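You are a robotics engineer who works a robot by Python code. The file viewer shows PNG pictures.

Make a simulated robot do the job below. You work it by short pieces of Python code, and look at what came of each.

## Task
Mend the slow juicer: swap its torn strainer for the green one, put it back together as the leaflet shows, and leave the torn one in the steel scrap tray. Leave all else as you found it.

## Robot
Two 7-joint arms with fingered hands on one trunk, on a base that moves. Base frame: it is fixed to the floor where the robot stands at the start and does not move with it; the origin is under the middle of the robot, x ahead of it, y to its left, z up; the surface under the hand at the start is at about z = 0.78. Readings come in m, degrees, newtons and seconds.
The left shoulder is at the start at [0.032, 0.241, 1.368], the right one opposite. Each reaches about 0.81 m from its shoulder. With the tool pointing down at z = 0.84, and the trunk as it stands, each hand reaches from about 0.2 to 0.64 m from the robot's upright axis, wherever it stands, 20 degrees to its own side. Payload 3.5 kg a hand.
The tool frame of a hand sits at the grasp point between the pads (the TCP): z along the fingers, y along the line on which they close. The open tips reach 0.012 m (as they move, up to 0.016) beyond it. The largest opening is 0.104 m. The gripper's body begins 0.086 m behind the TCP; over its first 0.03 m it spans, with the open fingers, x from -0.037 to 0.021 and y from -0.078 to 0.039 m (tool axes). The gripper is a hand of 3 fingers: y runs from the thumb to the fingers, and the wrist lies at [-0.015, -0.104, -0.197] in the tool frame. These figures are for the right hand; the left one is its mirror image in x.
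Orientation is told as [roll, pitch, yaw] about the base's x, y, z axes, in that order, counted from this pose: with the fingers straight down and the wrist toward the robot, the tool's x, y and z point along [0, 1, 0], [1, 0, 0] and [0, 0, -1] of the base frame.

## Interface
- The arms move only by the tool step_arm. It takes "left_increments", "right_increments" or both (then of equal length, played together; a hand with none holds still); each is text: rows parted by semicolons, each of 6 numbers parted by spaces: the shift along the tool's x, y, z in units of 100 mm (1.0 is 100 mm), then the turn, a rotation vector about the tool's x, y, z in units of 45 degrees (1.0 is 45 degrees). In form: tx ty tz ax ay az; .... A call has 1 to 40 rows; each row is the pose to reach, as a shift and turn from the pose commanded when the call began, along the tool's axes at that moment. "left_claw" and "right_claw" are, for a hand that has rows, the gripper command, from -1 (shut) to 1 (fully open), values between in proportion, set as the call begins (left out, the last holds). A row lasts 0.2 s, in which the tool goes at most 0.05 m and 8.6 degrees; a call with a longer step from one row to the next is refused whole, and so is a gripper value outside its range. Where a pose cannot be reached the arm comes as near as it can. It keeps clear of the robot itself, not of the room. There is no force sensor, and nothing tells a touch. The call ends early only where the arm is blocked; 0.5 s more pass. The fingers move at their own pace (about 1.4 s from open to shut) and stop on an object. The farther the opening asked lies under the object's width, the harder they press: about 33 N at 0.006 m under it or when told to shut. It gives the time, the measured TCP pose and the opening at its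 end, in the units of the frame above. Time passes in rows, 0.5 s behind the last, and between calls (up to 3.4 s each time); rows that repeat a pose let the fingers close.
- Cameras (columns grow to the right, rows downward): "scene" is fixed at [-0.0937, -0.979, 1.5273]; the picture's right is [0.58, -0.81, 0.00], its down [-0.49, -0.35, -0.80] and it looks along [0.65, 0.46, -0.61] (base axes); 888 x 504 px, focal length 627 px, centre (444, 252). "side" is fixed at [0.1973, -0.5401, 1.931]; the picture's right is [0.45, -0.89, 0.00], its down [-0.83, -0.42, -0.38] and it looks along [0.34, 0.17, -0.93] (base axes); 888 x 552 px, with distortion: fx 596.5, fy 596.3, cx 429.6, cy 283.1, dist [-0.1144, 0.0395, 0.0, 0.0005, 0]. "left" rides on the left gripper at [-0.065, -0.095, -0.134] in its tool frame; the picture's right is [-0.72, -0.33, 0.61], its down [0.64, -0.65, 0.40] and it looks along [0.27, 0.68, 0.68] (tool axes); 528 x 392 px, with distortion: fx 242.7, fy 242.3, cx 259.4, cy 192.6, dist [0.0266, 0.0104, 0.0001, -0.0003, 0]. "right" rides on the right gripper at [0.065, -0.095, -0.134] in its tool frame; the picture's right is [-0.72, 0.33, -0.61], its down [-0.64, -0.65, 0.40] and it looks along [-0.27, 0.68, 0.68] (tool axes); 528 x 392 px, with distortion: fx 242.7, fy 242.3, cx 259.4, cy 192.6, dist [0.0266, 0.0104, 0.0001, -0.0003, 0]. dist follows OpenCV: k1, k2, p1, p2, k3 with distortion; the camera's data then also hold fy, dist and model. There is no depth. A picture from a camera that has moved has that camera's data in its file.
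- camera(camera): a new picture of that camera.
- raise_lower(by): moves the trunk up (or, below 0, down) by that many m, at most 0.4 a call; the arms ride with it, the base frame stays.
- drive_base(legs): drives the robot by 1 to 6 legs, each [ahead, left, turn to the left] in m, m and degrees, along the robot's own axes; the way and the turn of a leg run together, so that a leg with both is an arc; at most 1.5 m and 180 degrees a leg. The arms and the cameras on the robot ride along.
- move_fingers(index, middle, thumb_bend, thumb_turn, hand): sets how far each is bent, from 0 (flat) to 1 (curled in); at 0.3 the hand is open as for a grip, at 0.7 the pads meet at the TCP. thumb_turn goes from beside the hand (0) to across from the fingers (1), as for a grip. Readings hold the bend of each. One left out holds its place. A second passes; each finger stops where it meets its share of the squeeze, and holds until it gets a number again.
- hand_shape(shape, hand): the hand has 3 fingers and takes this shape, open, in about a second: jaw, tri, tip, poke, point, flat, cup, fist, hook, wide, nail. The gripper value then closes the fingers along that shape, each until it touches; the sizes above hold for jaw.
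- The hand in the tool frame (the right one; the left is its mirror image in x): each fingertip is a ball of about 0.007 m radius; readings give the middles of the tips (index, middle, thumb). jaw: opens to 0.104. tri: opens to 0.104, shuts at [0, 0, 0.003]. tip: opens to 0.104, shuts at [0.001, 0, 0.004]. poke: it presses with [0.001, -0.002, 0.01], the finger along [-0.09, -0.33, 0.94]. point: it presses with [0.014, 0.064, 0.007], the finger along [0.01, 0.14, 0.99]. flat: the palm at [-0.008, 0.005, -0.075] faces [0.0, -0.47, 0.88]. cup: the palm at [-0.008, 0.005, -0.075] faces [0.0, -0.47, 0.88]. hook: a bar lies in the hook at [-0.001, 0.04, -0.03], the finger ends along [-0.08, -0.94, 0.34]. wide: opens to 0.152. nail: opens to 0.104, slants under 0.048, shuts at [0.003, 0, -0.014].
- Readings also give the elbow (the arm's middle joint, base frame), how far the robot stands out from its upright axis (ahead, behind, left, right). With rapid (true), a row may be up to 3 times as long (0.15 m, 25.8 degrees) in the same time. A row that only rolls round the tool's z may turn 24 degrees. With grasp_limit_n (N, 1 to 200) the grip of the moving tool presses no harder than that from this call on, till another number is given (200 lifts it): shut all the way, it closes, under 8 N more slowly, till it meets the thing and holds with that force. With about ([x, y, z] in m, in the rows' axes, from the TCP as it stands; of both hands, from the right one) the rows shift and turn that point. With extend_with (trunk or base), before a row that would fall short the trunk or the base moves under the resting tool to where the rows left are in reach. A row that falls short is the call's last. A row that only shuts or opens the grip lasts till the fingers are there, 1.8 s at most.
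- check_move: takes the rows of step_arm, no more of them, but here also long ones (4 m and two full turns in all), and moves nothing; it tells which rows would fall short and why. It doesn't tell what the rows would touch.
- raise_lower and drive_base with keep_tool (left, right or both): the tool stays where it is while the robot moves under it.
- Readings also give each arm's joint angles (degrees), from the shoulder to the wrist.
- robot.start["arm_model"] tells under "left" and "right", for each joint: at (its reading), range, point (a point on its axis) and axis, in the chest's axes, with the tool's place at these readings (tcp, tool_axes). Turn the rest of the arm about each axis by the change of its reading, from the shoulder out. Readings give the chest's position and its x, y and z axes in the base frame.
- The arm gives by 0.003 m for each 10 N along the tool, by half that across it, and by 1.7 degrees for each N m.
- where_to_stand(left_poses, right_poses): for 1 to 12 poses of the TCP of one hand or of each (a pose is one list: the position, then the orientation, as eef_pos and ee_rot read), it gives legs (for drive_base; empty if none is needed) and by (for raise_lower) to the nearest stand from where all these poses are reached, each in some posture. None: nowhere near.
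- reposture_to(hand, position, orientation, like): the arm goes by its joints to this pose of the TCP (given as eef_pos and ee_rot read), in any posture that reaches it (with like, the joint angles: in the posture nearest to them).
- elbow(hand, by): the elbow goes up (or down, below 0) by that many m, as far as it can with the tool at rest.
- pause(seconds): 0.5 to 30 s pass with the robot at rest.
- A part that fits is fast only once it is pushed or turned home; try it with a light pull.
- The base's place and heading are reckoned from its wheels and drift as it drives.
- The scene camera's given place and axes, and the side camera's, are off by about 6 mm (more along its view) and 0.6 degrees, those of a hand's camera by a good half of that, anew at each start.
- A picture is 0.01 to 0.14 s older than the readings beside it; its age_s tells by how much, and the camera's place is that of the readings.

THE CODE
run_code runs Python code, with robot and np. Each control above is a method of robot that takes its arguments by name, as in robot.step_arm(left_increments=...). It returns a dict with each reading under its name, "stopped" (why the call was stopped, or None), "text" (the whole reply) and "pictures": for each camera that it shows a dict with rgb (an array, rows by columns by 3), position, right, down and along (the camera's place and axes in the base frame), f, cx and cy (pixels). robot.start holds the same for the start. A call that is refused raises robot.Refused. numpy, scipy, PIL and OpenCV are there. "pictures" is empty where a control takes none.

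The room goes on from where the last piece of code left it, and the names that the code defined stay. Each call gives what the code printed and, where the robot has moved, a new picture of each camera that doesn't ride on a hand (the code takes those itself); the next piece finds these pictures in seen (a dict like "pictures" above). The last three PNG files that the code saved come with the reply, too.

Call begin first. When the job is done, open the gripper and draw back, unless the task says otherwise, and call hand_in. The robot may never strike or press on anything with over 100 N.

Request:
begin()

```text
The code runs in /workdir/runs/start0.
t: 0.0
left_eef_pos: [0.544, -0.0086, 1.2796]
left_ee_rot: [0.0, -0.1, 0.0]
left_width: 0.1035
left_shape: jaw
left_bend: [0.3, 0.3, 0.3, 0.97]
left_fingertips: [[-0.0057, 0.0578, 0.003], [0.0112, 0.0594, 0.0045], [-0.0006, -0.0587, 0.0024]]
left_joint angles: [74.1, -6.9, -39.6, 79.7, 18.1, -110.7, 43.5]
left_elbow: [0.322, 0.1868, 1.2957]
right_eef_pos: [0.3406, -0.4779, 1.2012]
right_ee_rot: [0.0, 0.0, 0.0]
right_width: 0.1035
right_shape: jaw
right_bend: [0.3, 0.3, 0.3, 0.97]
right_fingertips: [[0.0068, 0.058, 0.0028], [-0.0109, 0.0585, 0.004], [0.0, -0.0595, 0.0019]]
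right_joint angles: [-0.7, 146.6, -43.2, 123.5, 47.1, 10.0, 81.2]
right_elbow: [0.0625, -0.4223, 1.6068]
trunk travel left (down, up): [-0.462, 0.292]
robot x, y, heading: [0.0011, -0.0014, 0.2]
stands out: [0.62, 0.24, 0.299, 0.536]
chest position: [0.0128, -0.0001, 1.3679]
chest axes: [[0.9994, 0.0, -0.0344], [0.0, 1.0, 0.0], [0.0344, 0.0, 0.9994]]
at 0 s; pictures: scene, side
```

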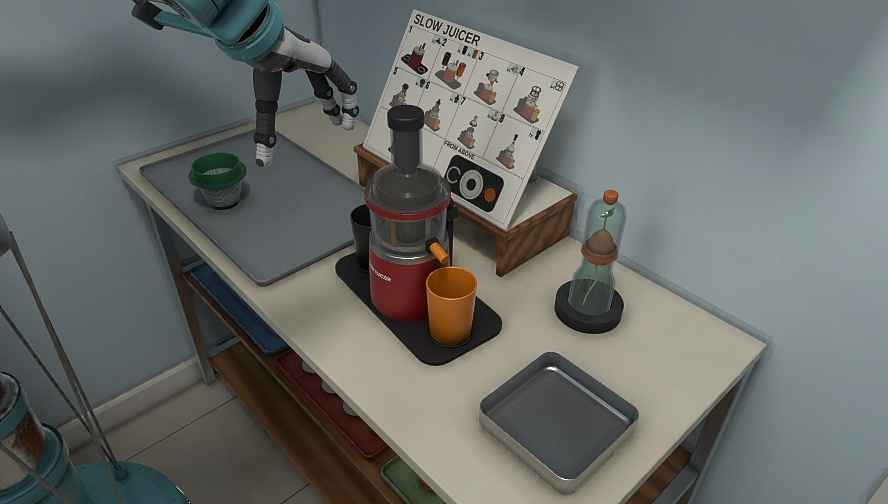

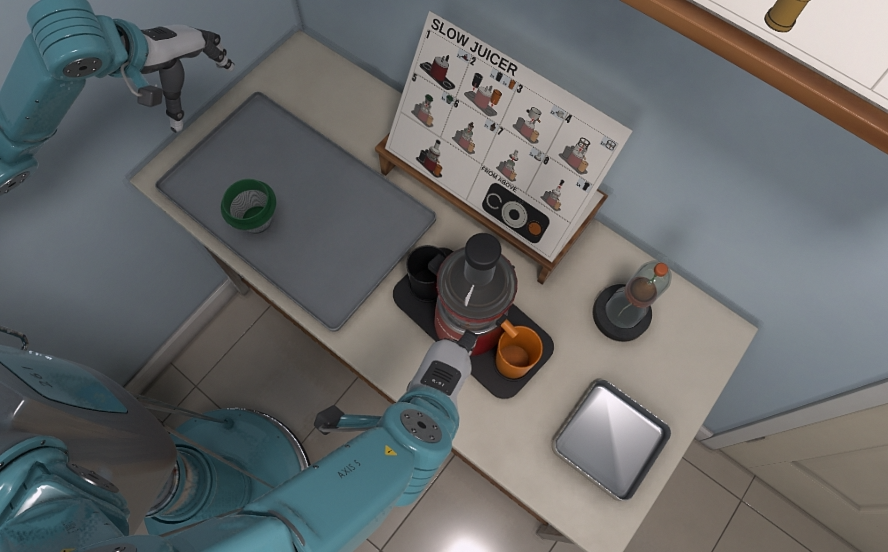

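```python
from PIL import Image
import cv2, json
print(robot.start.keys())
print(robot.start['arm_model'])
pics={}
for c in ['scene','side','left','right']:
    r=robot.camera(camera=c); pics[c]=r['pictures'][c]
    print(c,{k:v for k,v in pics[c].items() if k!='rgb'})
Image.fromarray(pics['left']['rgb']).resize((1056,784),Image.LANCZOS).save('l.png')
Image.fromarray(pics['right']['rgb']).resize((1056,784),Image.LANCZOS).save('r.png')
Image.fromarray(pics['scene']['rgb']).crop((330,0,600,380)).resize((270*4,380*4),Image.LANCZOS).save('s.png')
```

```text
dict_keys(['stopped', 'text', 't', 'left_eef_pos', 'left_ee_rot', 'left_width', 'left_shape', 'left_bend', 'left_fingertips', 'left_joint angles', 'left_elbow', 'right_eef_pos', 'right_ee_rot', 'right_width', 'right_shape', 'right_bend', 'right_fingertips', 'right_joint angles', 'right_elbow', 'trunk travel left (down, up)', 'robot x, y, heading', 'stands out', 'chest position', 'chest axes', 'pictures', 'arm_model'])
{'left': {'at': [74.09, -6.89, -39.57, 79.69, 18.11, -110.66, 43.47], 'range': [[-66.0, 170.0], [-23.0, 147.0], [-147.0, 147.0], [2.0, 144.0], [-164.0, 164.0], [-115.0, 115.0], [-172.0, 172.0]], 'point': [[0.02, 0.1735, 0.0], [0.02, 0.2405, 0.0], [0.1064, 0.2297, -0.0246], [0.3119, 0.1862, -0.0602], [0.3655, 0.1287, -0.0093], [0.4235, 0.0068, 0.1235], [0.4581, 0.0068, 0.0807]], 'axis': [[0.0, -1.0, 0.0], [0.2741, 0.0, 0.9617], [-0.9548, 0.12, 0.2721], [-0.2635, -0.7653, -0.5873], [-0.3064, 0.6437, -0.7013], [-0.5349, -0.7258, -0.4325], [-0.6287, -0.0001, 0.7777]], 'slides': [False, False, False, False, False, False, False], 'tcp': [0.5346, -0.0083, -0.0701], 'tool_axes': [[-0.0002, 1.0, 0.0], [0.9994, 0.0002, 0.0341], [0.0341, 0.0, -0.9994]]}, 'right': {'at': [-0.68, 146.57, -43.2, 123.54, 47.13, 9.99, 81.16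], 'range': [[-66.0, 170.0], [-23.0, 147.0], [-147.0, 147.0], [2.0, 144.0], [-164.0, 164.0], [-115.0, 115.0], [-172.0, 172.0]], 'point': [[0.02, -0.1735, 0.0], [0.02, -0.2405, 0.0], [0.0209, -0.2904, 0.0755], [0.0438, -0.4231, 0.2406], [0.1088, -0.4607, 0.1847], [0.2221, -0.4932, 0.0366], [0.2567, -0.4932, -0.0062]], 'axis': [[0.0, -1.0, 0.0], [-0.9999, 0.0, 0.0118], [0.0099, -0.5509, 0.8345], [0.6892, 0.6084, 0.3935], [0.5984, -0.1718, -0.7825], [0.7683, -0.154, 0.6213], [0.6288, -0.0005, -0.7776]], 'slides': [False, False, False, False, False, False, False], 'tcp': [0.3333, -0.4782, -0.157], 'tool_axes': [[0.0006, 1.0, -0.0001], [0.9994, -0.0006, 0.0342], [0.0342, -0.0002, -0.9994]]}}
scene {'position': array([-0.0937, -0.979 ,  1.5273]), 'right': array([ 0.5816, -0.8135,  0.    ]), 'down': array([-0.4926, -0.3522, -0.7958]), 'along': array([ 0.6473,  0.4629, -0.6056]), 'f': 627.3, 'cx': 444.0, 'cy': 252.0, 'age_s': 0.124}
side {'position': array([ 0.1973, -0.5401,  1.931 ]), 'right': array([ 0.4493, -0.8934,  0.    ]), 'down': array([-0.8272, -0.416 , -0.3776]), 'along': array([ 0.3374,  0.1697, -0.9259]), 'f': 596.5, 'cx': 429.6, 'cy': 283.1, 'fy': 596.3, 'dist': array([-0.1144,  0.0395,  0.    ,  0.0005,  0.    ]), 'model': 'radial', 'age_s': 0.1}
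left {'position': array([ 0.4489, -0.0731,  1.4124]), 'right': array([-0.3249, -0.7184, -0.615 ]), 'down': array([-0.6544,  0.6403, -0.4023]), 'along': array([ 0.6828,  0.2718, -0.6782]), 'f': 242.7, 'cx': 259.4, 'cy': 192.6, 'fy': 242.3, 'dist': array([ 0.0266,  0.0104,  0.0001, -0.0003,  0.    ]), 'model': 'radial', 'age_s': 0.12}
right {'position': array([ 0.2453, -0.4144,  1.3344]), 'right': array([ 0.3269, -0.7196,  0.6127]), 'down': array([-0.6531, -0.6405, -0.4039]), 'along': array([ 0.6831, -0.2681, -0.6794]), 'f': 242.7, 'cx': 259.4, 'cy': 192.6, 'fy': 242.3, 'dist': array([ 0.0266,  0.0104,  0.0001, -0.0003,  0.    ]), 'model': 'radial', 'age_s': 0.115}
at 0 s; pictures: l.png, r.png, s.png
```

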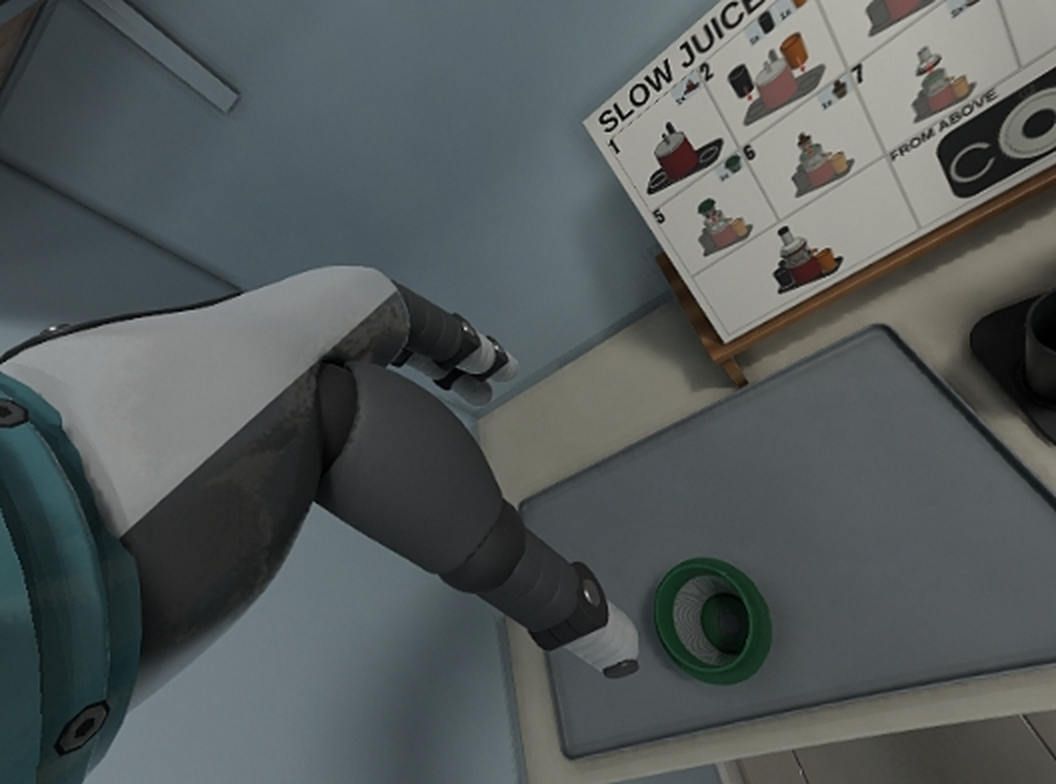

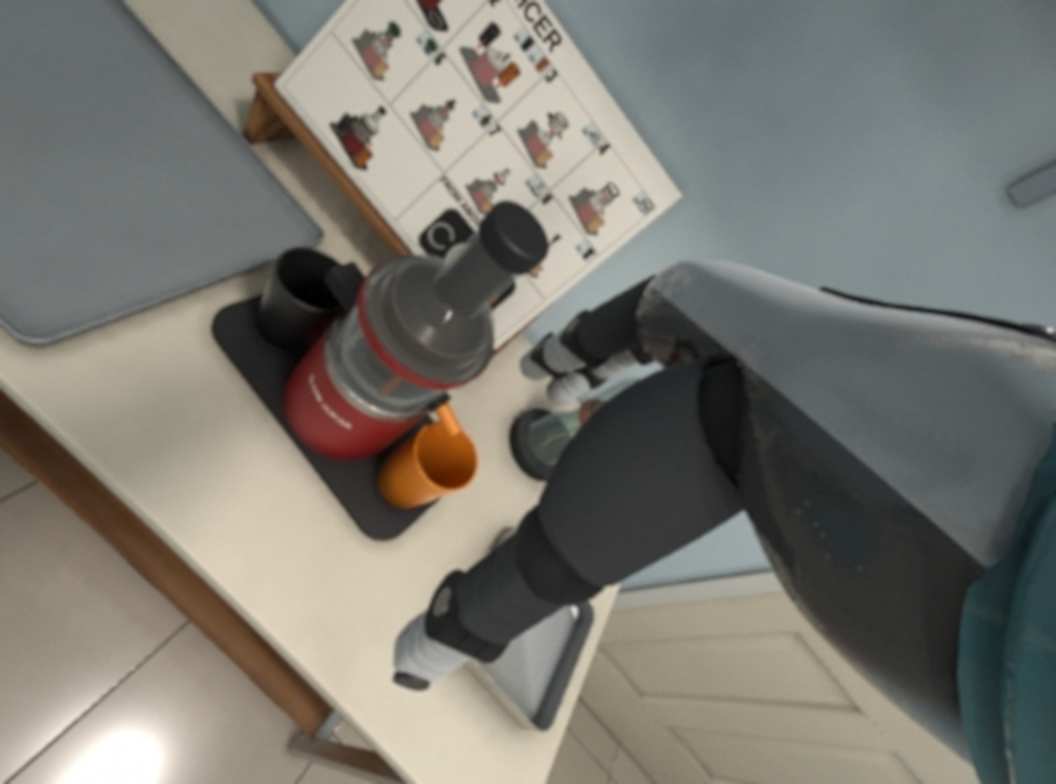

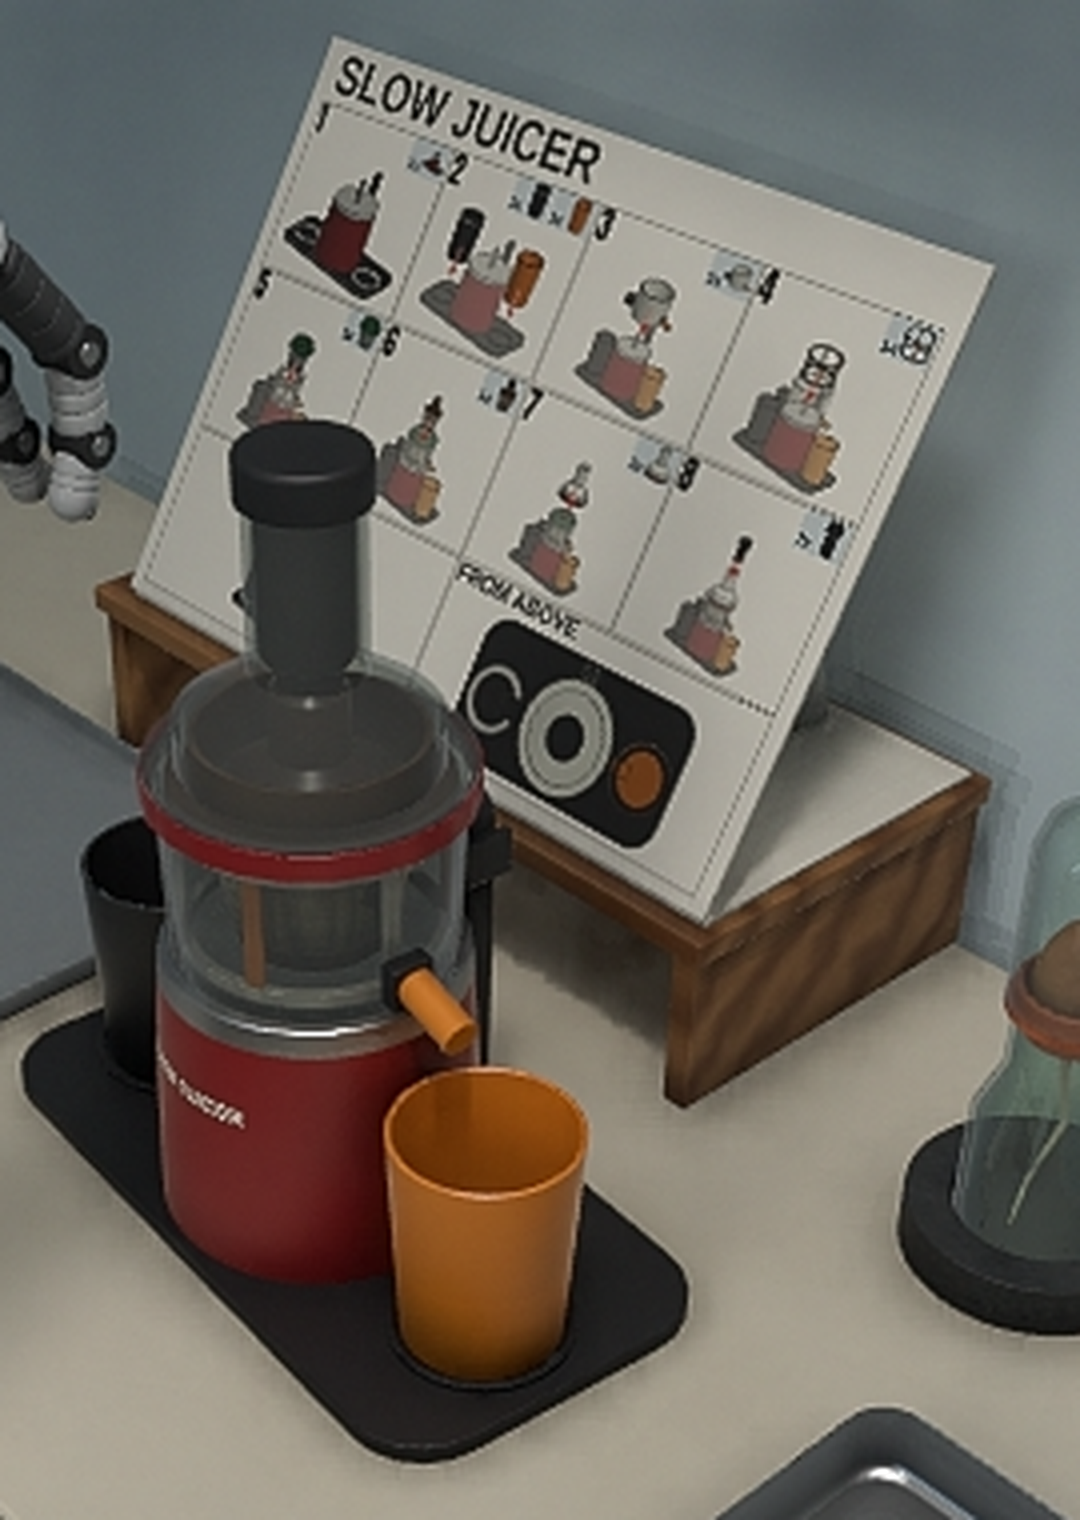

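```python
from scipy.spatial.transform import Rotation as Rot
def Kd(p):
    K=np.array([[p['f'],0,p['cx']],[0,p.get('fy',p['f']),p['cy']],[0,0,1.]])
    d=np.array(p.get('dist',np.zeros(5)),float)
    return K,d
def Rc(p): 
    M=np.array([p['right'],p['down'],p['along']],float).T
    u,s,vt=np.linalg.svd(M); return u@vt
def ray(p,uv):
    K,d=Kd(p)
    x=cv2.undistortPoints(np.array([[uv]],float),K,d)[0,0]
    v=Rc(p)@np.array([x[0],x[1],1.]); return np.array(p['position'],float),v/np.linalg.norm(v)
def onz(p,uv,z):
    o,v=ray(p,uv); return o+v*(z-o[2])/v[2]
def proj(p,P):
    K,d=Kd(p); P=np.atleast_2d(np.array(P,float))
    X=(P-p['position'])@Rc(p)
    return cv2.projectPoints(X,np.zeros(3),np.zeros(3),K,d)[0][:,0]
def tri(*obs):
    A=np.zeros((3,3));b=np.zeros(3);rs=[]
    for p,uv in obs:
        o,v=ray(p,uv);M=np.eye(3)-np.outer(v,v);A+=M;b+=M@o;rs.append((o,M))
    P=np.linalg.solve(A,b)
    return P,[round(float(np.linalg.norm(M@(P-o))),4) for o,M in rs]
np.set_printoptions(precision=4,suppress=True)
S,D,L,R_=pics['scene'],pics['side'],pics['left'],pics['right']
print('pusher top',tri((S,(405.5,112)),(D,(483,248)),(R_,(258,117))))
print('green top',tri((S,(216,166)),(D,(248,201)),(L,(354,307))))
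print('orange top',tri((S,(451,282)),(D,(520,347))))
print('table corner',tri((S,(767,345)),(D,(757,327))))
print('table corner',tri((S,(117,165)),(D,(132,180))))
print('leaflet TL',tri((S,(413,9)),(D,(430,12)),(L,(292,61))))
print('leaflet TR',tri((S,(578,66)),(D,(631,131)),(R_,(340,97))))
print('leaflet BR',tri((S,(506,230)),(D,(554,264))))
print('leaflet BL',tri((S,(363,145)),(D,(385,148)),(L,(363,171))))
for n,uv in dict(m1=(259,92),m2=(157,185),m3=(335,330),m4=(437,215),t1=(600,379),t2=(672,428),t3=(627,501),t4=(552,445)).items(): print(n,onz(D,uv,0.785))
Image.fromarray(D['rgb']).crop((370,0,650,280)).resize((280*4,280*4),Image.LANCZOS).save('s.png')
Image.fromarray(D['rgb']).crop((380,210,580,410)).resize((1000,1000),Image.LANCZOS).save('s2.png')
Image.fromarray(S['rgb']).crop((170,130,270,230)).resize((800,800),Image.LANCZOS).save('s3.png')
```

```text
pusher top (array([ 0.5709, -0.4376,  1.1325]), [0.0029, 0.0034, 0.0028])
green top (array([0.5696, 0.0692, 0.8798]), [0.0078, 0.0068, 0.001])
orange top (array([ 0.5347, -0.5488,  0.89  ]), [0.0047, 0.0047])
table corner (array([ 0.8478, -0.9912,  0.7517]), [0.0046, 0.0046])
table corner (array([0.5236, 0.396 , 0.7961]), [0.0103, 0.0103])
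leaflet TL (array([ 0.9505, -0.1578,  1.1427]), [0.0034, 0.005, 0.0046])
leaflet TR (array([ 0.8704, -0.567 ,  1.1419]), [0.0029, 0.0016, 0.0019])
leaflet BR (array([ 0.7185, -0.5409,  0.8823]), [0.0057, 0.0057])
leaflet BL (array([ 0.8028, -0.1259,  0.8874]), [0.0035, 0.006, 0.0031])
m1 [0.8784 0.2696 0.785 ]
m2 [0.5512 0.3366 0.785 ]
m3 [ 0.4378 -0.2055  0.785 ]
m4 [ 0.7654 -0.2724  0.785 ]
t1 [ 0.5833 -0.7214  0.785 ]
t2 [ 0.5551 -0.8838  0.785 ]
t3 [ 0.39   -0.8514  0.785 ]
t4 [ 0.4235 -0.6852  0.785 ]
at 0 s; pictures: s.png, s2.png, s3.png
```

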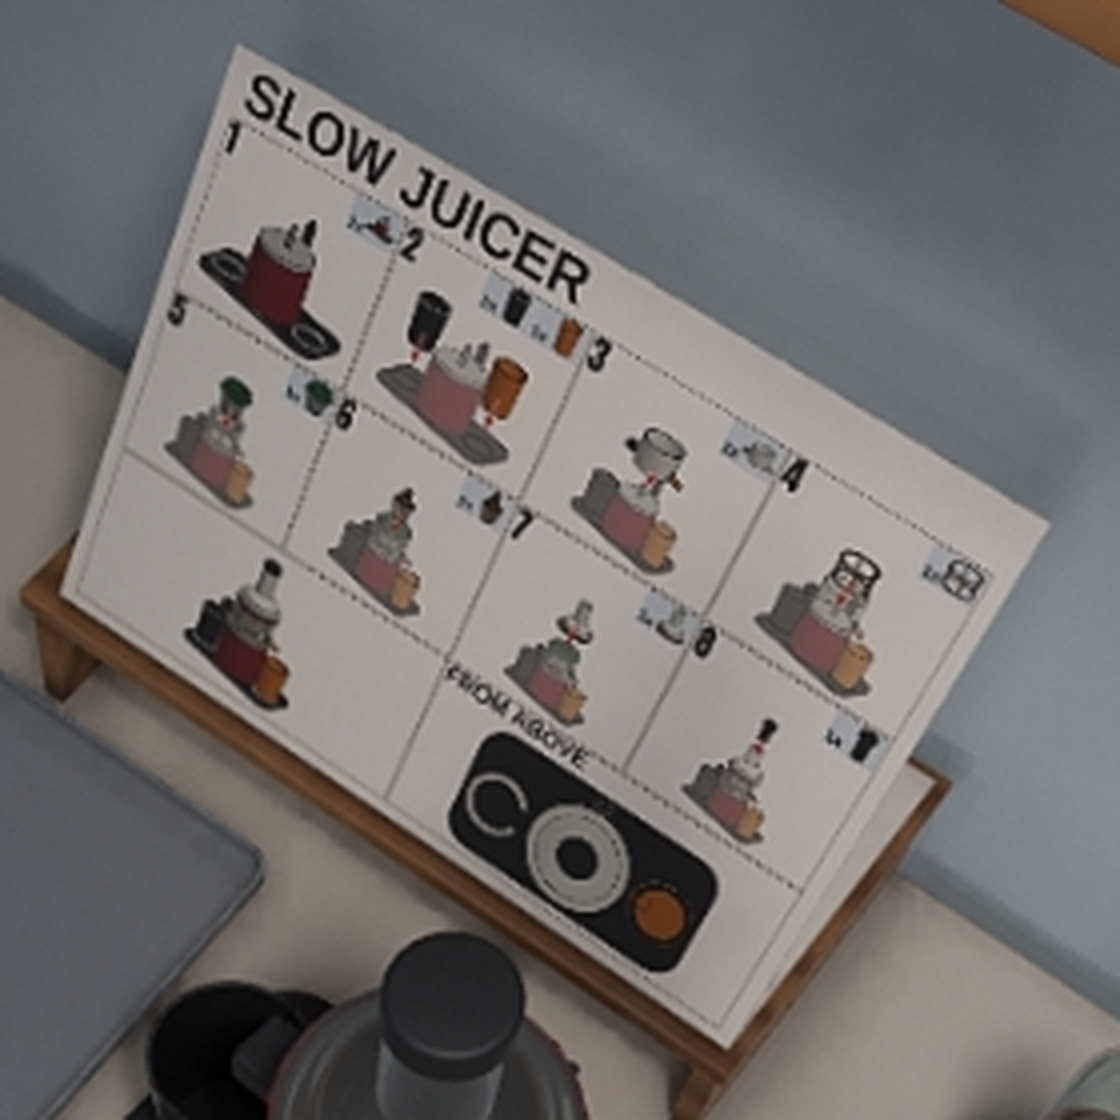

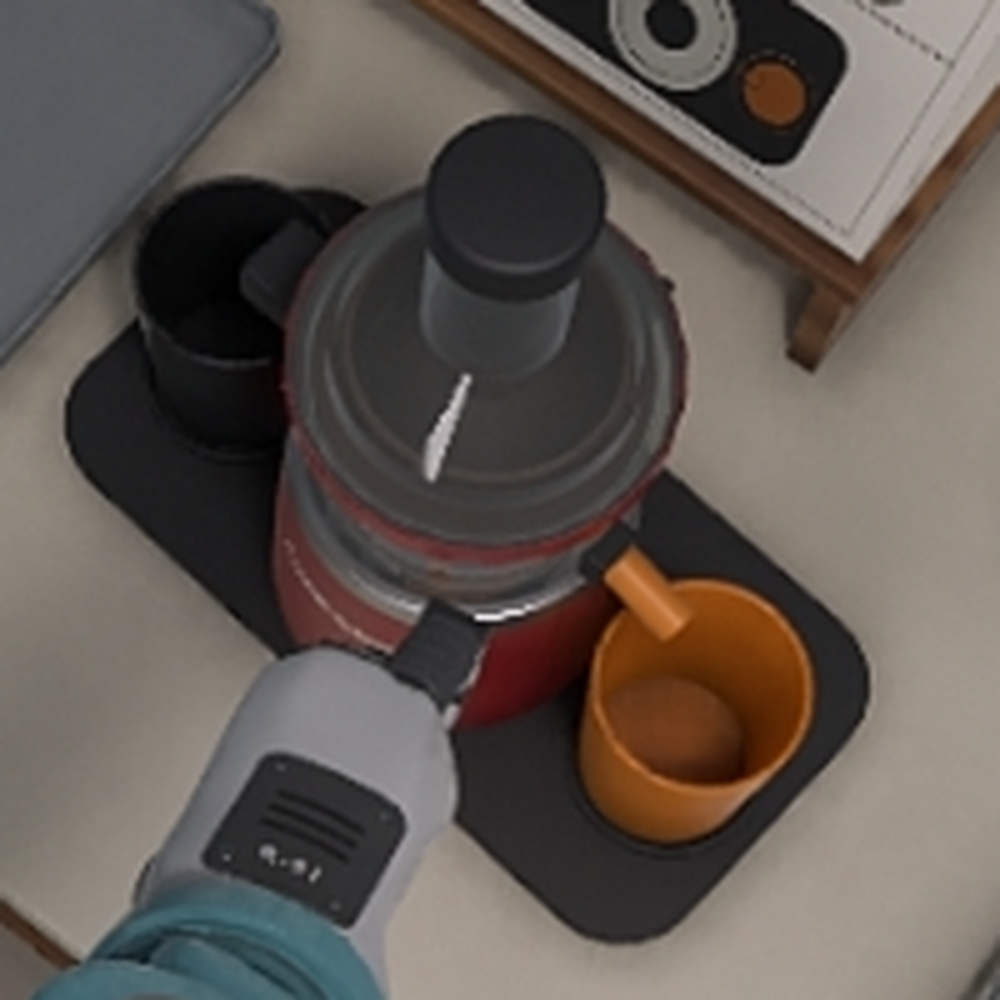

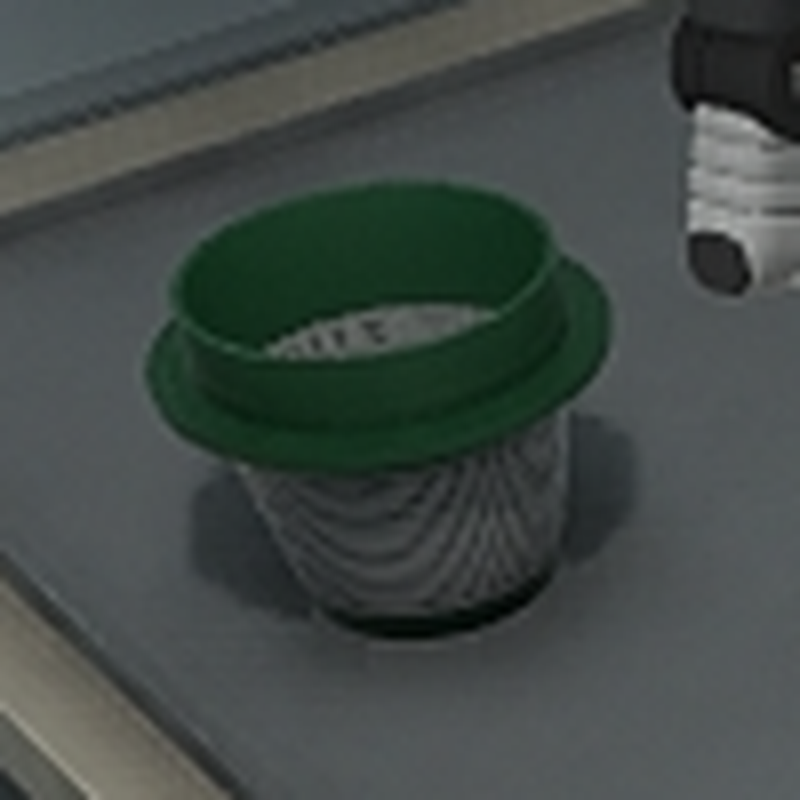

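```python
import time
R0=np.array([[0,1,0],[1,0,0],[0,0,-1.]]).T
def RM(rpy): return Rot.from_euler('xyz',rpy,degrees=True).as_matrix()@R0
def RPY(M): return Rot.from_matrix(M@R0.T).as_euler('xyz',degrees=True)
st=dict(robot.start)
cmd={}
def upd(r):
    for k,v in r.items():
        if k not in('pictures',): st[k]=v
    return r
def meas(h): return np.array(st[h+'_eef_pos'],float),RM(st[h+'_ee_rot'])
def sync(h=None):
    for hh in ([h] if h else ['left','right']): cmd[hh]=meas(hh)
sync()
def rows_for(h,way,step=0.03,astep=6,hold=0):
    p0,M0=cmd[h]; rows=[]; pa,Ma=p0,M0
    for p,M in way:
        p=np.array(p,float)
        rv=Rot.from_matrix(Ma.T@M).as_rotvec()
        n=max(1,int(np.ceil(max(np.linalg.norm(p-pa)/step,np.degrees(np.linalg.norm(rv))/astep)-1e-6)))
        for i in range(1,n+1):
            pi=pa+(p-pa)*i/n; Mi=Ma@Rot.from_rotvec(rv*i/n).as_matrix()
            rows.append((pi,Mi))
        pa,Ma=p,M
    rows+= [rows[-1]]*hold
    return rows
def enc(h,rows):
    p0,M0=cmd[h]
    return '; '.join(' '.join('%.5f'%x for x in np.r_[M0.T@(p-p0)/0.1,np.degrees(Rot.from_matrix(M0.T@M).as_rotvec())/45]) for p,M in rows)
def toM(h,o):
    if o is None: return cmd[h][1]
    o=np.array(o,float)
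    return o if o.shape==(3,3) else RM(o)
def show(h):
    print(h,'pos',np.array(st[h+'_eef_pos']),'rot',st[h+'_ee_rot'],'w',st[h+'_width'],'err',np.round((meas(h)[0]-cmd[h][0])*1000,1),'q',st[h+'_joint angles'],'elb',st[h+'_elbow'],'t',st['t'])
def path(h,way,step=0.03,astep=6,hold=0,claw=None,quiet=False,**kw):
    rows=rows_for(h,[(p,toM(h,o)) for p,o in way],step,astep,hold)
    r=None
    while rows:
        ch,rows=rows[:40],rows[40:]
        a={h+'_increments':enc(h,ch)}
        if claw is not None: a[h+'_claw']=claw
        r=upd(robot.step_arm(**a,**kw))
        cmd[h]=ch[-1]
        if r['stopped']:
            print('STOPPED',r['stopped']); print(r['text'][:600]); show(h); sync(h); return r
    if not quiet: show(h)
    return r
def move(h,p=None,o=None,**kw):
    return path(h,[(cmd[h][0] if p is None else p,o)],**kw)
def rel(h,d,**kw): return move(h,cmd[h][0]+np.array(d,float),**kw)
def chk(h,way):
    rows=rows_for(h,[(p,toM(h,o)) for p,o in way],0.08,15)
    r=robot.check_move(**{h+'_increments':enc(h,rows[:40])}); print(r['text'])
def cam(c,name=None,z=2,crop=None):
    p=robot.camera(camera=c)['pictures'][c]
    if name: save(p,name,z,crop)
    return p
def save(p,name,z=2,crop=None,gain=1):
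    a=p['rgb']
    if gain!=1: a=(255*(a/255.)**(1/gain)).astype(np.uint8)
    im=Image.fromarray(a)
    if crop: im=im.crop(crop)
    im.resize((int(im.width*z),int(im.height*z)),Image.LANCZOS).save(name)
CAMP={'left':np.array([-0.065,-0.095,-0.134]),'right':np.array([0.065,-0.095,-0.134])}
chk('left',[([0.66,-0.14,1.13],[0,-15,-30])])
chk('left',[([0.68,-0.2,1.2],[0,-15,-30])])
print(robot.camera(camera='left')['text'])
```

```text
left hand would fall short: row 3 (row 3: joint 2 at its end (1 is at the shoulder); short by 0.007 m and 1.0 degrees; the last pose is in reach with the trunk moved by -0.05 m; with extend_with the robot looks for a place from which the rows are in reach)
left fingertips at the last pose, as now bent (base frame): [[0.706, -0.173, 1.142], [0.716, -0.159, 1.141], [0.611, -0.111, 1.113]]
left hand would fall short: row 3, 4 (row 3: joint 2 at its end (1 is at the shoulder); short by 0.01 m and 1.0 degrees; no clear posture reaches the last pose from here; it does with the base 0.071 m ahead and -0.071 to the left; with extend_with the robot looks for a place from which the rows are in reach)
left fingertips at the last pose, as now bent (base frame): [[0.726, -0.233, 1.212], [0.736, -0.219, 1.211], [0.631, -0.171, 1.183]]
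taken
at 0 s; pictures: scene, side
```

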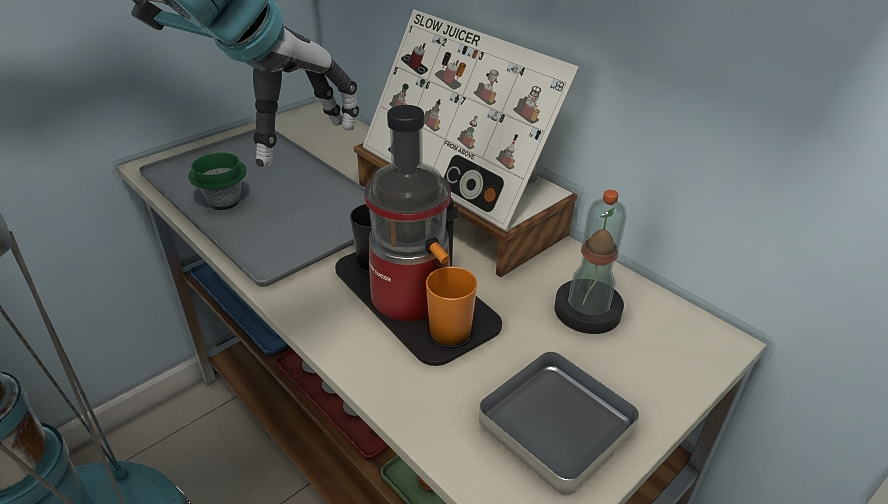

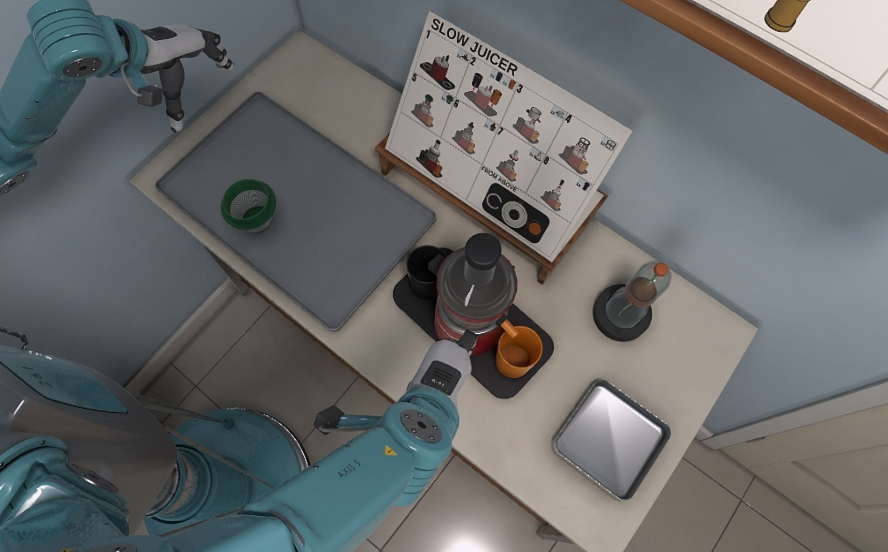

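```python
from scipy.optimize import least_squares
AM=robot.start['arm_model']
def fk(h,q,pts=False):
    m=AM[h]; T=np.eye(4); P=[]
    for i in range(7):
        a=np.array(m['axis'][i]);a=a/np.linalg.norm(a);p=np.array(m['point'][i])
        P.append(T[:3,:3]@p+T[:3,3])
        Ri=Rot.from_rotvec(a*np.radians(q[i]-m['at'][i])).as_matrix()
        Ti=np.eye(4);Ti[:3,:3]=Ri;Ti[:3,3]=p-Ri@p
        T=T@Ti
    A=np.array(m['tool_axes']).T; u,s,vt=np.linalg.svd(A);A=u@vt
    out=(T[:3,:3]@np.array(m['tcp'])+T[:3,3],T[:3,:3]@A)
    return out+(np.array(P),) if pts else out
def chest(): return np.array(st['chest position']),np.array(st['chest axes']).T
def ik(h,p,M,ch=None,q0=None,w=0.002):
    c,C=ch or chest()
    pl=C.T@(np.array(p)-c);Ml=C.T@M
    rg=np.array(AM[h]['range']);mid=rg.mean(1);half=(rg[:,1]-rg[:,0])/2
    q0=np.clip(np.array(q0 if q0 is not None else st[h+'_joint angles'],float),rg[:,0]+.1,rg[:,1]-.1)
    def f(q):
        a,B=fk(h,q)
        return np.r_[a-pl,0.2*Rot.from_matrix(B.T@Ml).as_rotvec(),w*((q-mid)/half)**3]
    s=least_squares(f,q0,bounds=(rg[:,0],rg[:,1]),max_nfev=100)
    return s.x,np.linalg.norm(s.fun[:6]),np.min(np.minimum(s.x-rg[:,0],rg[:,1]-s.x))
def chest_at(x,y,hd,dz=0):
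    Z=Rot.from_euler('z',hd,degrees=True).as_matrix()
    return np.array([x,y,dz])+Z@np.array([0.0128,0,1.368]),Z@np.array([[0.9994,0,-0.0344],[0,1,0],[0.0344,0,0.9994]]).T
for b in [(0,0,0,0),(0.04,-0.2,-11,0),(0.04,-0.2,-11,-0.08),(0.03,-0.28,-11,-0.08)]:
    ch=chest_at(*b);print(b)
    for h,p,y in [('right',(0.57,-0.44,1.25),0),('right',(0.57,-0.44,1.0),0),('right',(0.52,-0.17,0.87),0),('right',(0.52,-0.17,0.87),30),('right',(0.66,-0.15,0.87),25),('right',(0.57,0.07,0.86),45),('right',(0.49,-0.785,0.86),-30),('left',(0.57,0.07,0.86),0),('left',(0.57,-0.44,1.0),-45),('left',(0.57,-0.44,1.25),-45)]:
        q,e,mg=ik(h,p,RM([0,0,y]),ch); print('  ',h,p,y,np.round(q),round(e,4),round(mg))
```

```text
(0, 0, 0, 0)
   right (0.57, -0.44, 1.25) 0 [-36. 146.   2.  77. -22.  27. 167.] 0.0001 1
   right (0.57, -0.44, 1.0) 0 [-66. 147.   1.  79. 115.   7.  33.] 0.0264 0
   right (0.52, -0.17, 0.87) 0 [ 35.  26. -58.  77.  12. -54.  54.] 0.0 49
   right (0.52, -0.17, 0.87) 30 [ 36.  29. -55.  72.  42. -40.   5.] 0.0 52
   right (0.66, -0.15, 0.87) 25 [-66. 147.  23.  96. 164.  11. -39.] 0.2245 0
   right (0.57, 0.07, 0.86) 45 [-66. 147.  34. 111.  -3. -13. 114.] 0.2964 0
   right (0.49, -0.785, 0.86) -30 [ 42.  47. -24.  11.  76. -17. -29.] 0.0941 9
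   left (0.57, 0.07, 0.86) 0 [ 49.   5. -72.  47.  16. -47.  61.] 0.0 28
   left (0.57, -0.44, 1.0) -45 [ 65. -23. -90.  42.  32. -24.  47.] 0.1911 0
   left (0.57, -0.44, 1.25) -45 [ 94. -23. -90.  47.  63. -32.  41.] 0.1675 0
(0.04, -0.2, -11, 0)
   right (0.57, -0.44, 1.25) 0 [-66. 147.  73.  91.  80. -60.  53.] 0.0002 0
   right (0.57, -0.44, 1.0) 0 [-66. 147.  33. 103.  33. -23. 105.] 0.0909 0
   right (0.52, -0.17, 0.87) 0 [-66. 147.  37. 122.  19. -26. 124.] 0.3015 0
   right (0.52, -0.17, 0.87) 30 [-66. 147.  36. 121.   4. -17. 113.] 0.2919 0
   right (0.66, -0.15, 0.87) 25 [-66. 147.  40. 112.   8. -15. 112.] 0.3626 0
   right (0.57, 0.07, 0.86) 45 [-66. 147.  47. 124.   1. -14. 108.] 0.4763 0
   right (0.49, -0.785, 0.86) -30 [ 39.  35. -36.  38.  42. -32.  15.] 0.0 36
   left (0.57, 0.07, 0.86) 0 [ 19.  46. -41.  84.  19. -44.  51.] 0.0 60
   left (0.57, -0.44, 1.0) -45 [ 69. -17. -82.  32.  52. -44.  23.] 0.0001 6
   left (0.57, -0.44, 1.25) -45 [ 99. -10. -83.  48.  75. -65.  27.] 0.0 13
(0.04, -0.2, -11, -0.08)
   right (0.57, -0.44, 1.25) 0 [-66. 147.  87.  86.  82. -72.  45.] 0.0047 0
   right (0.57, -0.44, 1.0) 0 [-66. 147.  44. 101.  53. -30.  84.] 0.044 0
   right (0.52, -0.17, 0.87) 0 [-66. 147.  43. 122.  27. -28. 118.] 0.2512 0
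   right (0.52, -0.17, 0.87) 30 [-66. 147.  42. 121.  15. -18. 104.] 0.2393 0
   right (0.66, -0.15, 0.87) 25 [-66. 147.  45. 112.  18. -16. 103.] 0.3145 0
   right (0.57, 0.07, 0.86) 45 [-66. 147.  51. 124.  10. -14. 102.] 0.4329 0
   right (0.49, -0.785, 0.86) -30 [ 40.  49. -44.  62.  43. -44.  31.] 0.0 60
   left (0.57, 0.07, 0.86) 0 [ 26.  58. -48.  99.  26. -53.  57.] 0.0 45
   left (0.57, -0.44, 1.0) -45 [ 77. -11. -82.  47.  55. -54.  29.] 0.0 12
   left (0.57, -0.44, 1.25) -45 [108. -15. -81.  35.  84. -70.  19.] 0.0001 8
(0.03, -0.28, -11, -0.08)
   right (0.57, -0.44, 1.25) 0 [-66. 147.  86.  96.  78. -65.  57.] 0.0464 0
   right (0.57, -0.44, 1.0) 0 [-66. 147.  48. 107.  48. -32.  91.] 0.0895 0
   right (0.52, -0.17, 0.87) 0 [-66. 147.  47. 124.  27. -27. 118.] 0.3094 0
   right (0.52, -0.17, 0.87) 30 [-66. 147.  46. 123.  16. -19. 104.] 0.2978 0
   right (0.66, -0.15, 0.87) 25 [-66. 147.  48. 114.  18. -16. 105.] 0.371 0
   right (0.57, 0.07, 0.86) 45 [-66. 147.  54. 125.   9. -14. 104.] 0.4988 0
   right (0.49, -0.785, 0.86) -30 [-66. 147.   5.  91.  17. -19. 146.] 0.0614 0
   left (0.57, 0.07, 0.86) 0 [ 15.  60. -30.  92.  37. -46.  39.] 0.0 52
   left (0.57, -0.44, 1.0) -45 [ 74.   7. -79.  69.  52. -59.  32.] 0.0 30
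   left (0.57, -0.44, 1.25) -45 [107.   4. -81.  62.  83. -72.  26.] 0.0 27
at 0 s; pictures: none, as the robot has not moved
```

```python
qn=[40,35,-55,80,25,-50,40]
for b in [(0.04,-0.2,-11,-0.05),(0.03,-0.26,-11,-0.05),(0.05,-0.15,-11,-0.05)]:
    ch=chest_at(*b);print(b)
    for h,p,y in [('right',(0.57,-0.44,1.25),0),('right',(0.57,-0.44,1.0),0),('right',(0.52,-0.17,0.87),0),('right',(0.52,-0.17,0.87),30),('right',(0.66,-0.15,0.87),25),('right',(0.57,0.07,0.86),45),('right',(0.49,-0.785,0.86),-30),('left',(0.57,0.07,0.86),0),('left',(0.57,-0.44,1.0),-45),('left',(0.57,-0.44,1.25),-45),('left',(0.6,-0.15,0.86),-45),('left',(0.7,-0.05,0.86),-30)]:
        q,e,mg=ik(h,p,RM([0,0,y]),ch,qn); print('  ',h,p,y,np.round(q),round(e,4),round(mg))
```

```text
(0.04, -0.2, -11, -0.05)
   right (0.57, -0.44, 1.25) 0 [106.  33. -86.  88.  75. -76.  46.] 0.0 39
   right (0.57, -0.44, 1.0) 0 [ 65.  32. -73.  89.  41. -65.  48.] 0.0 50
   right (0.52, -0.17, 0.87) 0 [ 51.  -9. -83.  61.  13. -65.  70.] 0.0 14
   right (0.52, -0.17, 0.87) 30 [ 52.  -3. -80.  64.  30. -49.  33.] 0.0 20
   right (0.66, -0.15, 0.87) 25 [ 63. -23. -90.  16.  57. -24.  17.] 0.0522 0
   right (0.57, 0.07, 0.86) 45 [ 53. -23. -90.  41.  32. -24.  30.] 0.1168 0
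   right (0.49, -0.785, 0.86) -30 [ 38.  44. -41.  55.  41. -40.  27.] 0.0 53
   left (0.57, 0.07, 0.86) 0 [ 23.  54. -46.  94.  23. -50.  55.] 0.0 50
   left (0.57, -0.44, 1.0) -45 [ 74. -12. -82.  43.  53. -51.  28.] 0.0 11
   left (0.57, -0.44, 1.25) -45 [105. -13. -82.  42.  81. -68.  23.] 0.0 10
   left (0.6, -0.15, 0.86) -45 [ 43.  28. -57.  72.  48. -44.   1.] 0.0 51
   left (0.7, -0.05, 0.86) -30 [ 51.  24. -50.  41.  60. -39. -15.] 0.0 39
(0.03, -0.26, -11, -0.05)
   right (0.57, -0.44, 1.25) 0 [107.  24. -87.  84.  74. -76.  52.] 0.0 39
   right (0.57, -0.44, 1.0) 0 [ 68.  23. -77.  85.  38. -67.  54.] 0.0 46
   right (0.52, -0.17, 0.87) 0 [ 55. -23. -90.  41.  19. -58.  73.] 0.0039 0
   right (0.52, -0.17, 0.87) 30 [ 54. -16. -84.  45.  32. -44.  33.] 0.0 7
   right (0.66, -0.15, 0.87) 25 [ 61. -23. -90.  23.  44. -24.  32.] 0.0829 0
   right (0.57, 0.07, 0.86) 45 [ 52. -23. -90.  43.  25. -22.  37.] 0.1632 0
   right (0.49, -0.785, 0.86) -30 [ 37.  44. -45.  66.  32. -46.  43.] 0.0 64
   left (0.57, 0.07, 0.86) 0 [ 21.  59. -43.  88.  32. -42.  47.] 0.0 56
   left (0.57, -0.44, 1.0) -45 [ 71.   1. -79.  61.  50. -55.  30.] 0.0 24
   left (0.57, -0.44, 1.25) -45 [103.   1. -82.  60.  79. -70.  28.] 0.0 24
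   left (0.6, -0.15, 0.86) -45 [ 40.  34. -51.  72.  56. -44. -10.] 0.0 57
   left (0.7, -0.05, 0.86) -30 [ 52.  24. -38.  32.  65. -41. -33.] 0.0 30
(0.05, -0.15, -11, -0.05)
   right (0.57, -0.44, 1.25) 0 [105.  40. -84.  89.  76. -75.  40.] 0.0 40
   right (0.57, -0.44, 1.0) 0 [ 63.  39. -70.  90.  44. -62.  42.] 0.0 53
   right (0.52, -0.17, 0.87) 0 [ 48.   1. -80.  74.  12. -68.  68.] 0.0 24
   right (0.52, -0.17, 0.87) 30 [ 49.   7. -76.  74.  29. -51.  30.] 0.0 30
   right (0.66, -0.15, 0.87) 25 [ 62. -22. -80.  11.  60. -26.   3.] 0.0302 1
   right (0.57, 0.07, 0.86) 45 [ 54. -23. -90.  38.  40. -26.  23.] 0.0793 0
   right (0.49, -0.785, 0.86) -30 [ 41.  41. -31.  40.  49. -38.   6.] 0.0 38
   left (0.57, 0.07, 0.86) 0 [ 25.  49. -49.  97.  18. -57.  60.] 0.0 47
   left (0.57, -0.44, 1.0) -45 [ 77. -23. -90.  29.  62. -44.  27.] 0.0101 0
   left (0.57, -0.44, 1.25) -45 [108. -23. -90.  29.  89. -63.  21.] 0.0104 0
   left (0.6, -0.15, 0.86) -45 [ 45.  23. -62.  71.  43. -45.   9.] 0.0 46
   left (0.7, -0.05, 0.86) -30 [ 52.  21. -56.  45.  54. -38.  -2.] 0.0 43
at 0 s; pictures: none, as the robot has not moved
```

```python
q,e,mg=ik('right',(0.33,-0.42,1.25),RM([0,0,0]),None,qn);print(q,e,mg)
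r=move('right',[0.32,-0.478,1.25])
try:
    r=upd(robot.reposture_to(hand='right',position=[0.33,-0.42,1.25],orientation=[0,0,0],like=[float(x) for x in q])); print(r['text']); sync('right')
except robot.Refused as ex: print(ex)
for uv in [(308,465),(290,432),(255,411),(220,409)]: print(onz(D,uv,0.15),onz(D,uv,0.3))
```

```text
[ 68.5463 109.9976 -53.4856 132.896   88.1095 -62.0626  29.7331] 2.4272723699098506e-05 11.10398224449628
right pos [ 0.3181 -0.4773  1.2487] rot [0.0, -0.1, -0.1] w 0.1035 err [-1.9  0.7 -1.3] q [15.6, 146.5, -44.7, 124.9, -17.1, 15.9, 143.1] elb [-0.0073, -0.4245, 1.605] t 1.0
t: 3.9
left_eef_pos: [0.544, -0.0086, 1.2798]
left_ee_rot: [0.0, -0.1, 0.0]
left_width: 0.1035
left_shape: jaw
left_bend: [0.3, 0.3, 0.3, 0.97]
left_fingertips: [[-0.0057, 0.0578, 0.003], [0.0112, 0.0594, 0.0045], [-0.0006, -0.0587, 0.0024]]
left_joint angles: [74.3, -6.9, -39.5, 79.6, 18.2, -110.8, 43.4]
left_elbow: [0.3214, 0.1869, 1.2936]
right_eef_pos: [0.3308, -0.4194, 1.251]
right_ee_rot: [0.0, 0.0, 0.0]
right_width: 0.1038
right_shape: jaw
right_bend: [0.3, 0.3, 0.3, 0.97]
right_fingertips: [[0.0068, 0.058, 0.0028], [-0.0109, 0.0585, 0.004], [0.0, -0.0595, 0.0019]]
right_joint angles: [65.2, 110.8, -50.8, 132.8, 88.7, -60.8, 29.8]
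right_elbow: [-0.0352, -0.5298, 1.4229]
trunk travel left (down, up): [-0.462, 0.292]
robot x, y, heading: [0.0011, -0.0014, 0.2]
stands out: [0.62, 0.24, 0.299, 0.6]
chest position: [0.0118, -0.0012, 1.3663]
chest axes: [[0.9994, 0.0, -0.0348], [0.0, 1.0, 0.0], [0.0348, 0.0, 0.9994]]
[ 0.1769 -0.1545  0.15  ] [ 0.1786 -0.1869  0.3   ]
[ 0.2346 -0.0583  0.15  ] [ 0.2315 -0.0988  0.3   ]
[0.2391 0.0687 0.15  ] [0.2356 0.0175 0.3   ]
[0.1943 0.1676 0.15  ] [0.1946 0.108  0.3   ]
at 4 s; pictures: scene, side
```

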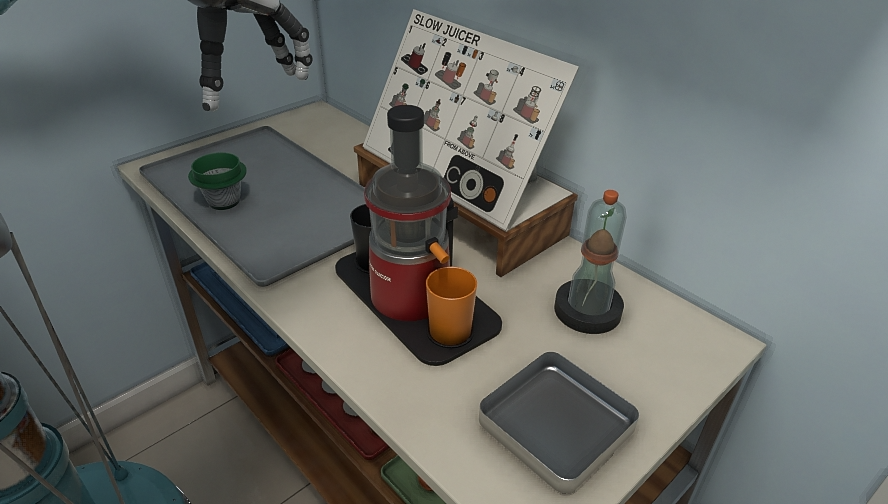

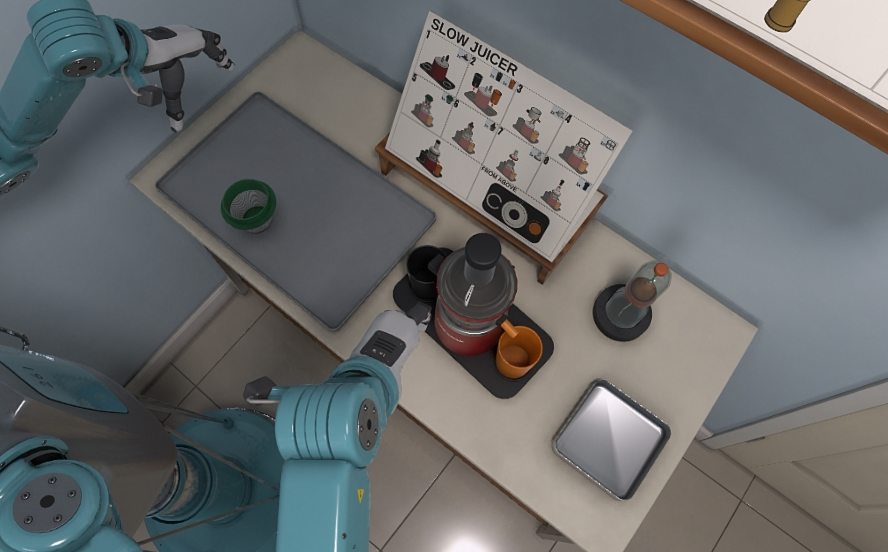

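```python
move('right',[0.40,-0.30,1.25])
r=upd(robot.elbow(hand='right',by=-0.12)); show('right'); print(st['stands out'])
```

```text
right pos [ 0.4002 -0.2996  1.2481] rot [-0.1, 0.0, -0.2] w 0.1038 err [ 0.2  0.4 -1.9] q [65.5, 72.6, -42.6, 133.3, 68.5, -90.3, 53.4] elb [0.1399, -0.5217, 1.341] t 5.3
right pos [ 0.4004 -0.2995  1.2482] rot [0.2, -0.2, -0.1] w 0.1038 err [ 0.4  0.5 -1.8] q [43.1, 48.9, -8.2, 133.1, 56.4, -114.8, 40.4] elb [0.1879, -0.4653, 1.2332] t 6.6
[0.621, 0.24, 0.299, 0.542]
at 7 s; pictures: scene, side
```

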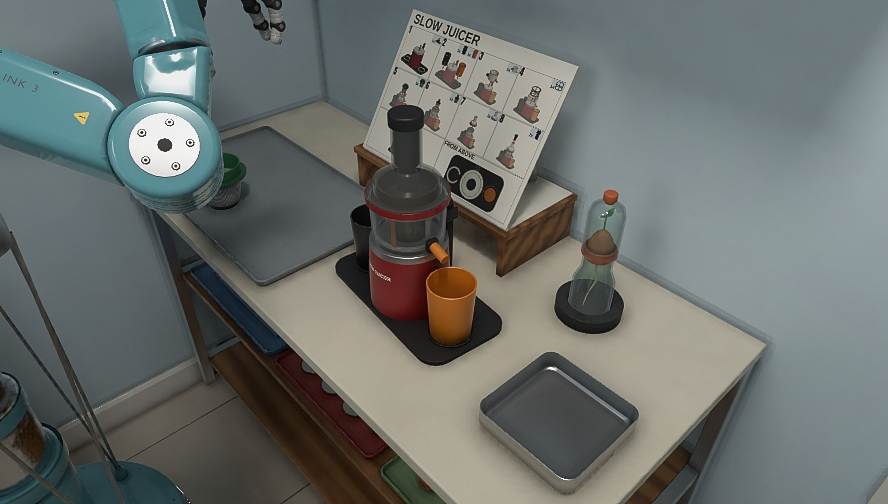

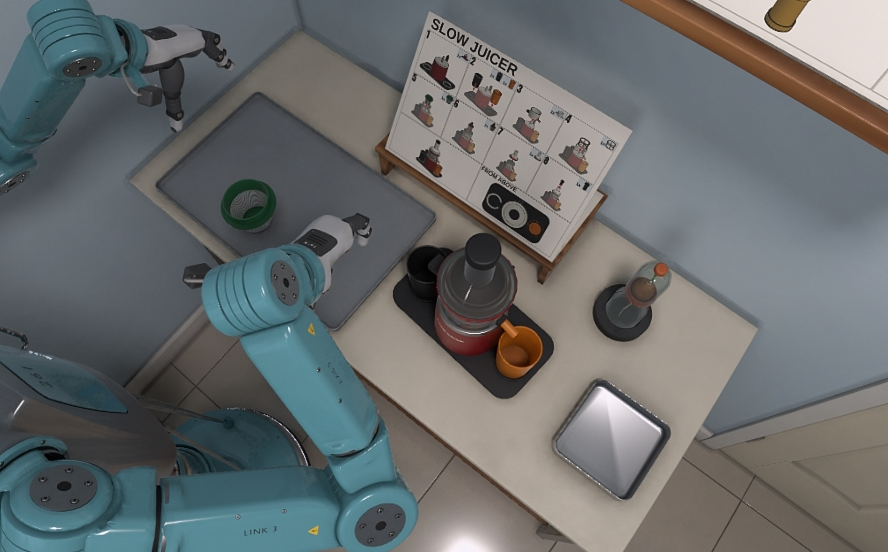

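```python
S0,D0=cam('scene'),cam('side')
r=upd(robot.drive_base(legs=[[0,0,-11.5],[0.075,-0.29,0]])); print(r['text']); sync()
```

```text
t: 10.0
left_eef_pos: [0.5507, -0.4041, 1.2792]
left_ee_rot: [0.0, 0.0, -10.8]
left_width: 0.1035
left_shape: jaw
left_bend: [0.3, 0.3, 0.3, 0.97]
left_fingertips: [[-0.0057, 0.0578, 0.003], [0.0112, 0.0594, 0.0045], [-0.0006, -0.0587, 0.0024]]
left_joint angles: [74.0, -6.9, -39.6, 79.7, 18.1, -110.6, 43.5]
left_elbow: [0.3693, -0.1708, 1.2942]
right_eef_pos: [0.3536, -0.6629, 1.2487]
right_ee_rot: [0.0, 0.1, -11.1]
right_width: 0.1038
right_shape: jaw
right_bend: [0.3, 0.3, 0.3, 0.97]
right_fingertips: [[0.0068, 0.058, 0.0028], [-0.0109, 0.0585, 0.004], [0.0, -0.0595, 0.0019]]
right_joint angles: [43.4, 49.0, -8.6, 133.2, 56.3, -114.9, 40.4]
right_elbow: [0.1142, -0.7838, 1.2359]
trunk travel left (down, up): [-0.463, 0.291]
robot x, y, heading: [0.0153, -0.2961, -10.9]
stands out: [0.62, 0.24, 0.299, 0.542]
chest position: [0.0292, -0.2951, 1.3692]
chest axes: [[0.9815, -0.1883, -0.0343], [0.1884, 0.9821, -0.0002], [0.0338, -0.0063, 0.9994]]
at 10 s; pictures: scene, side
```

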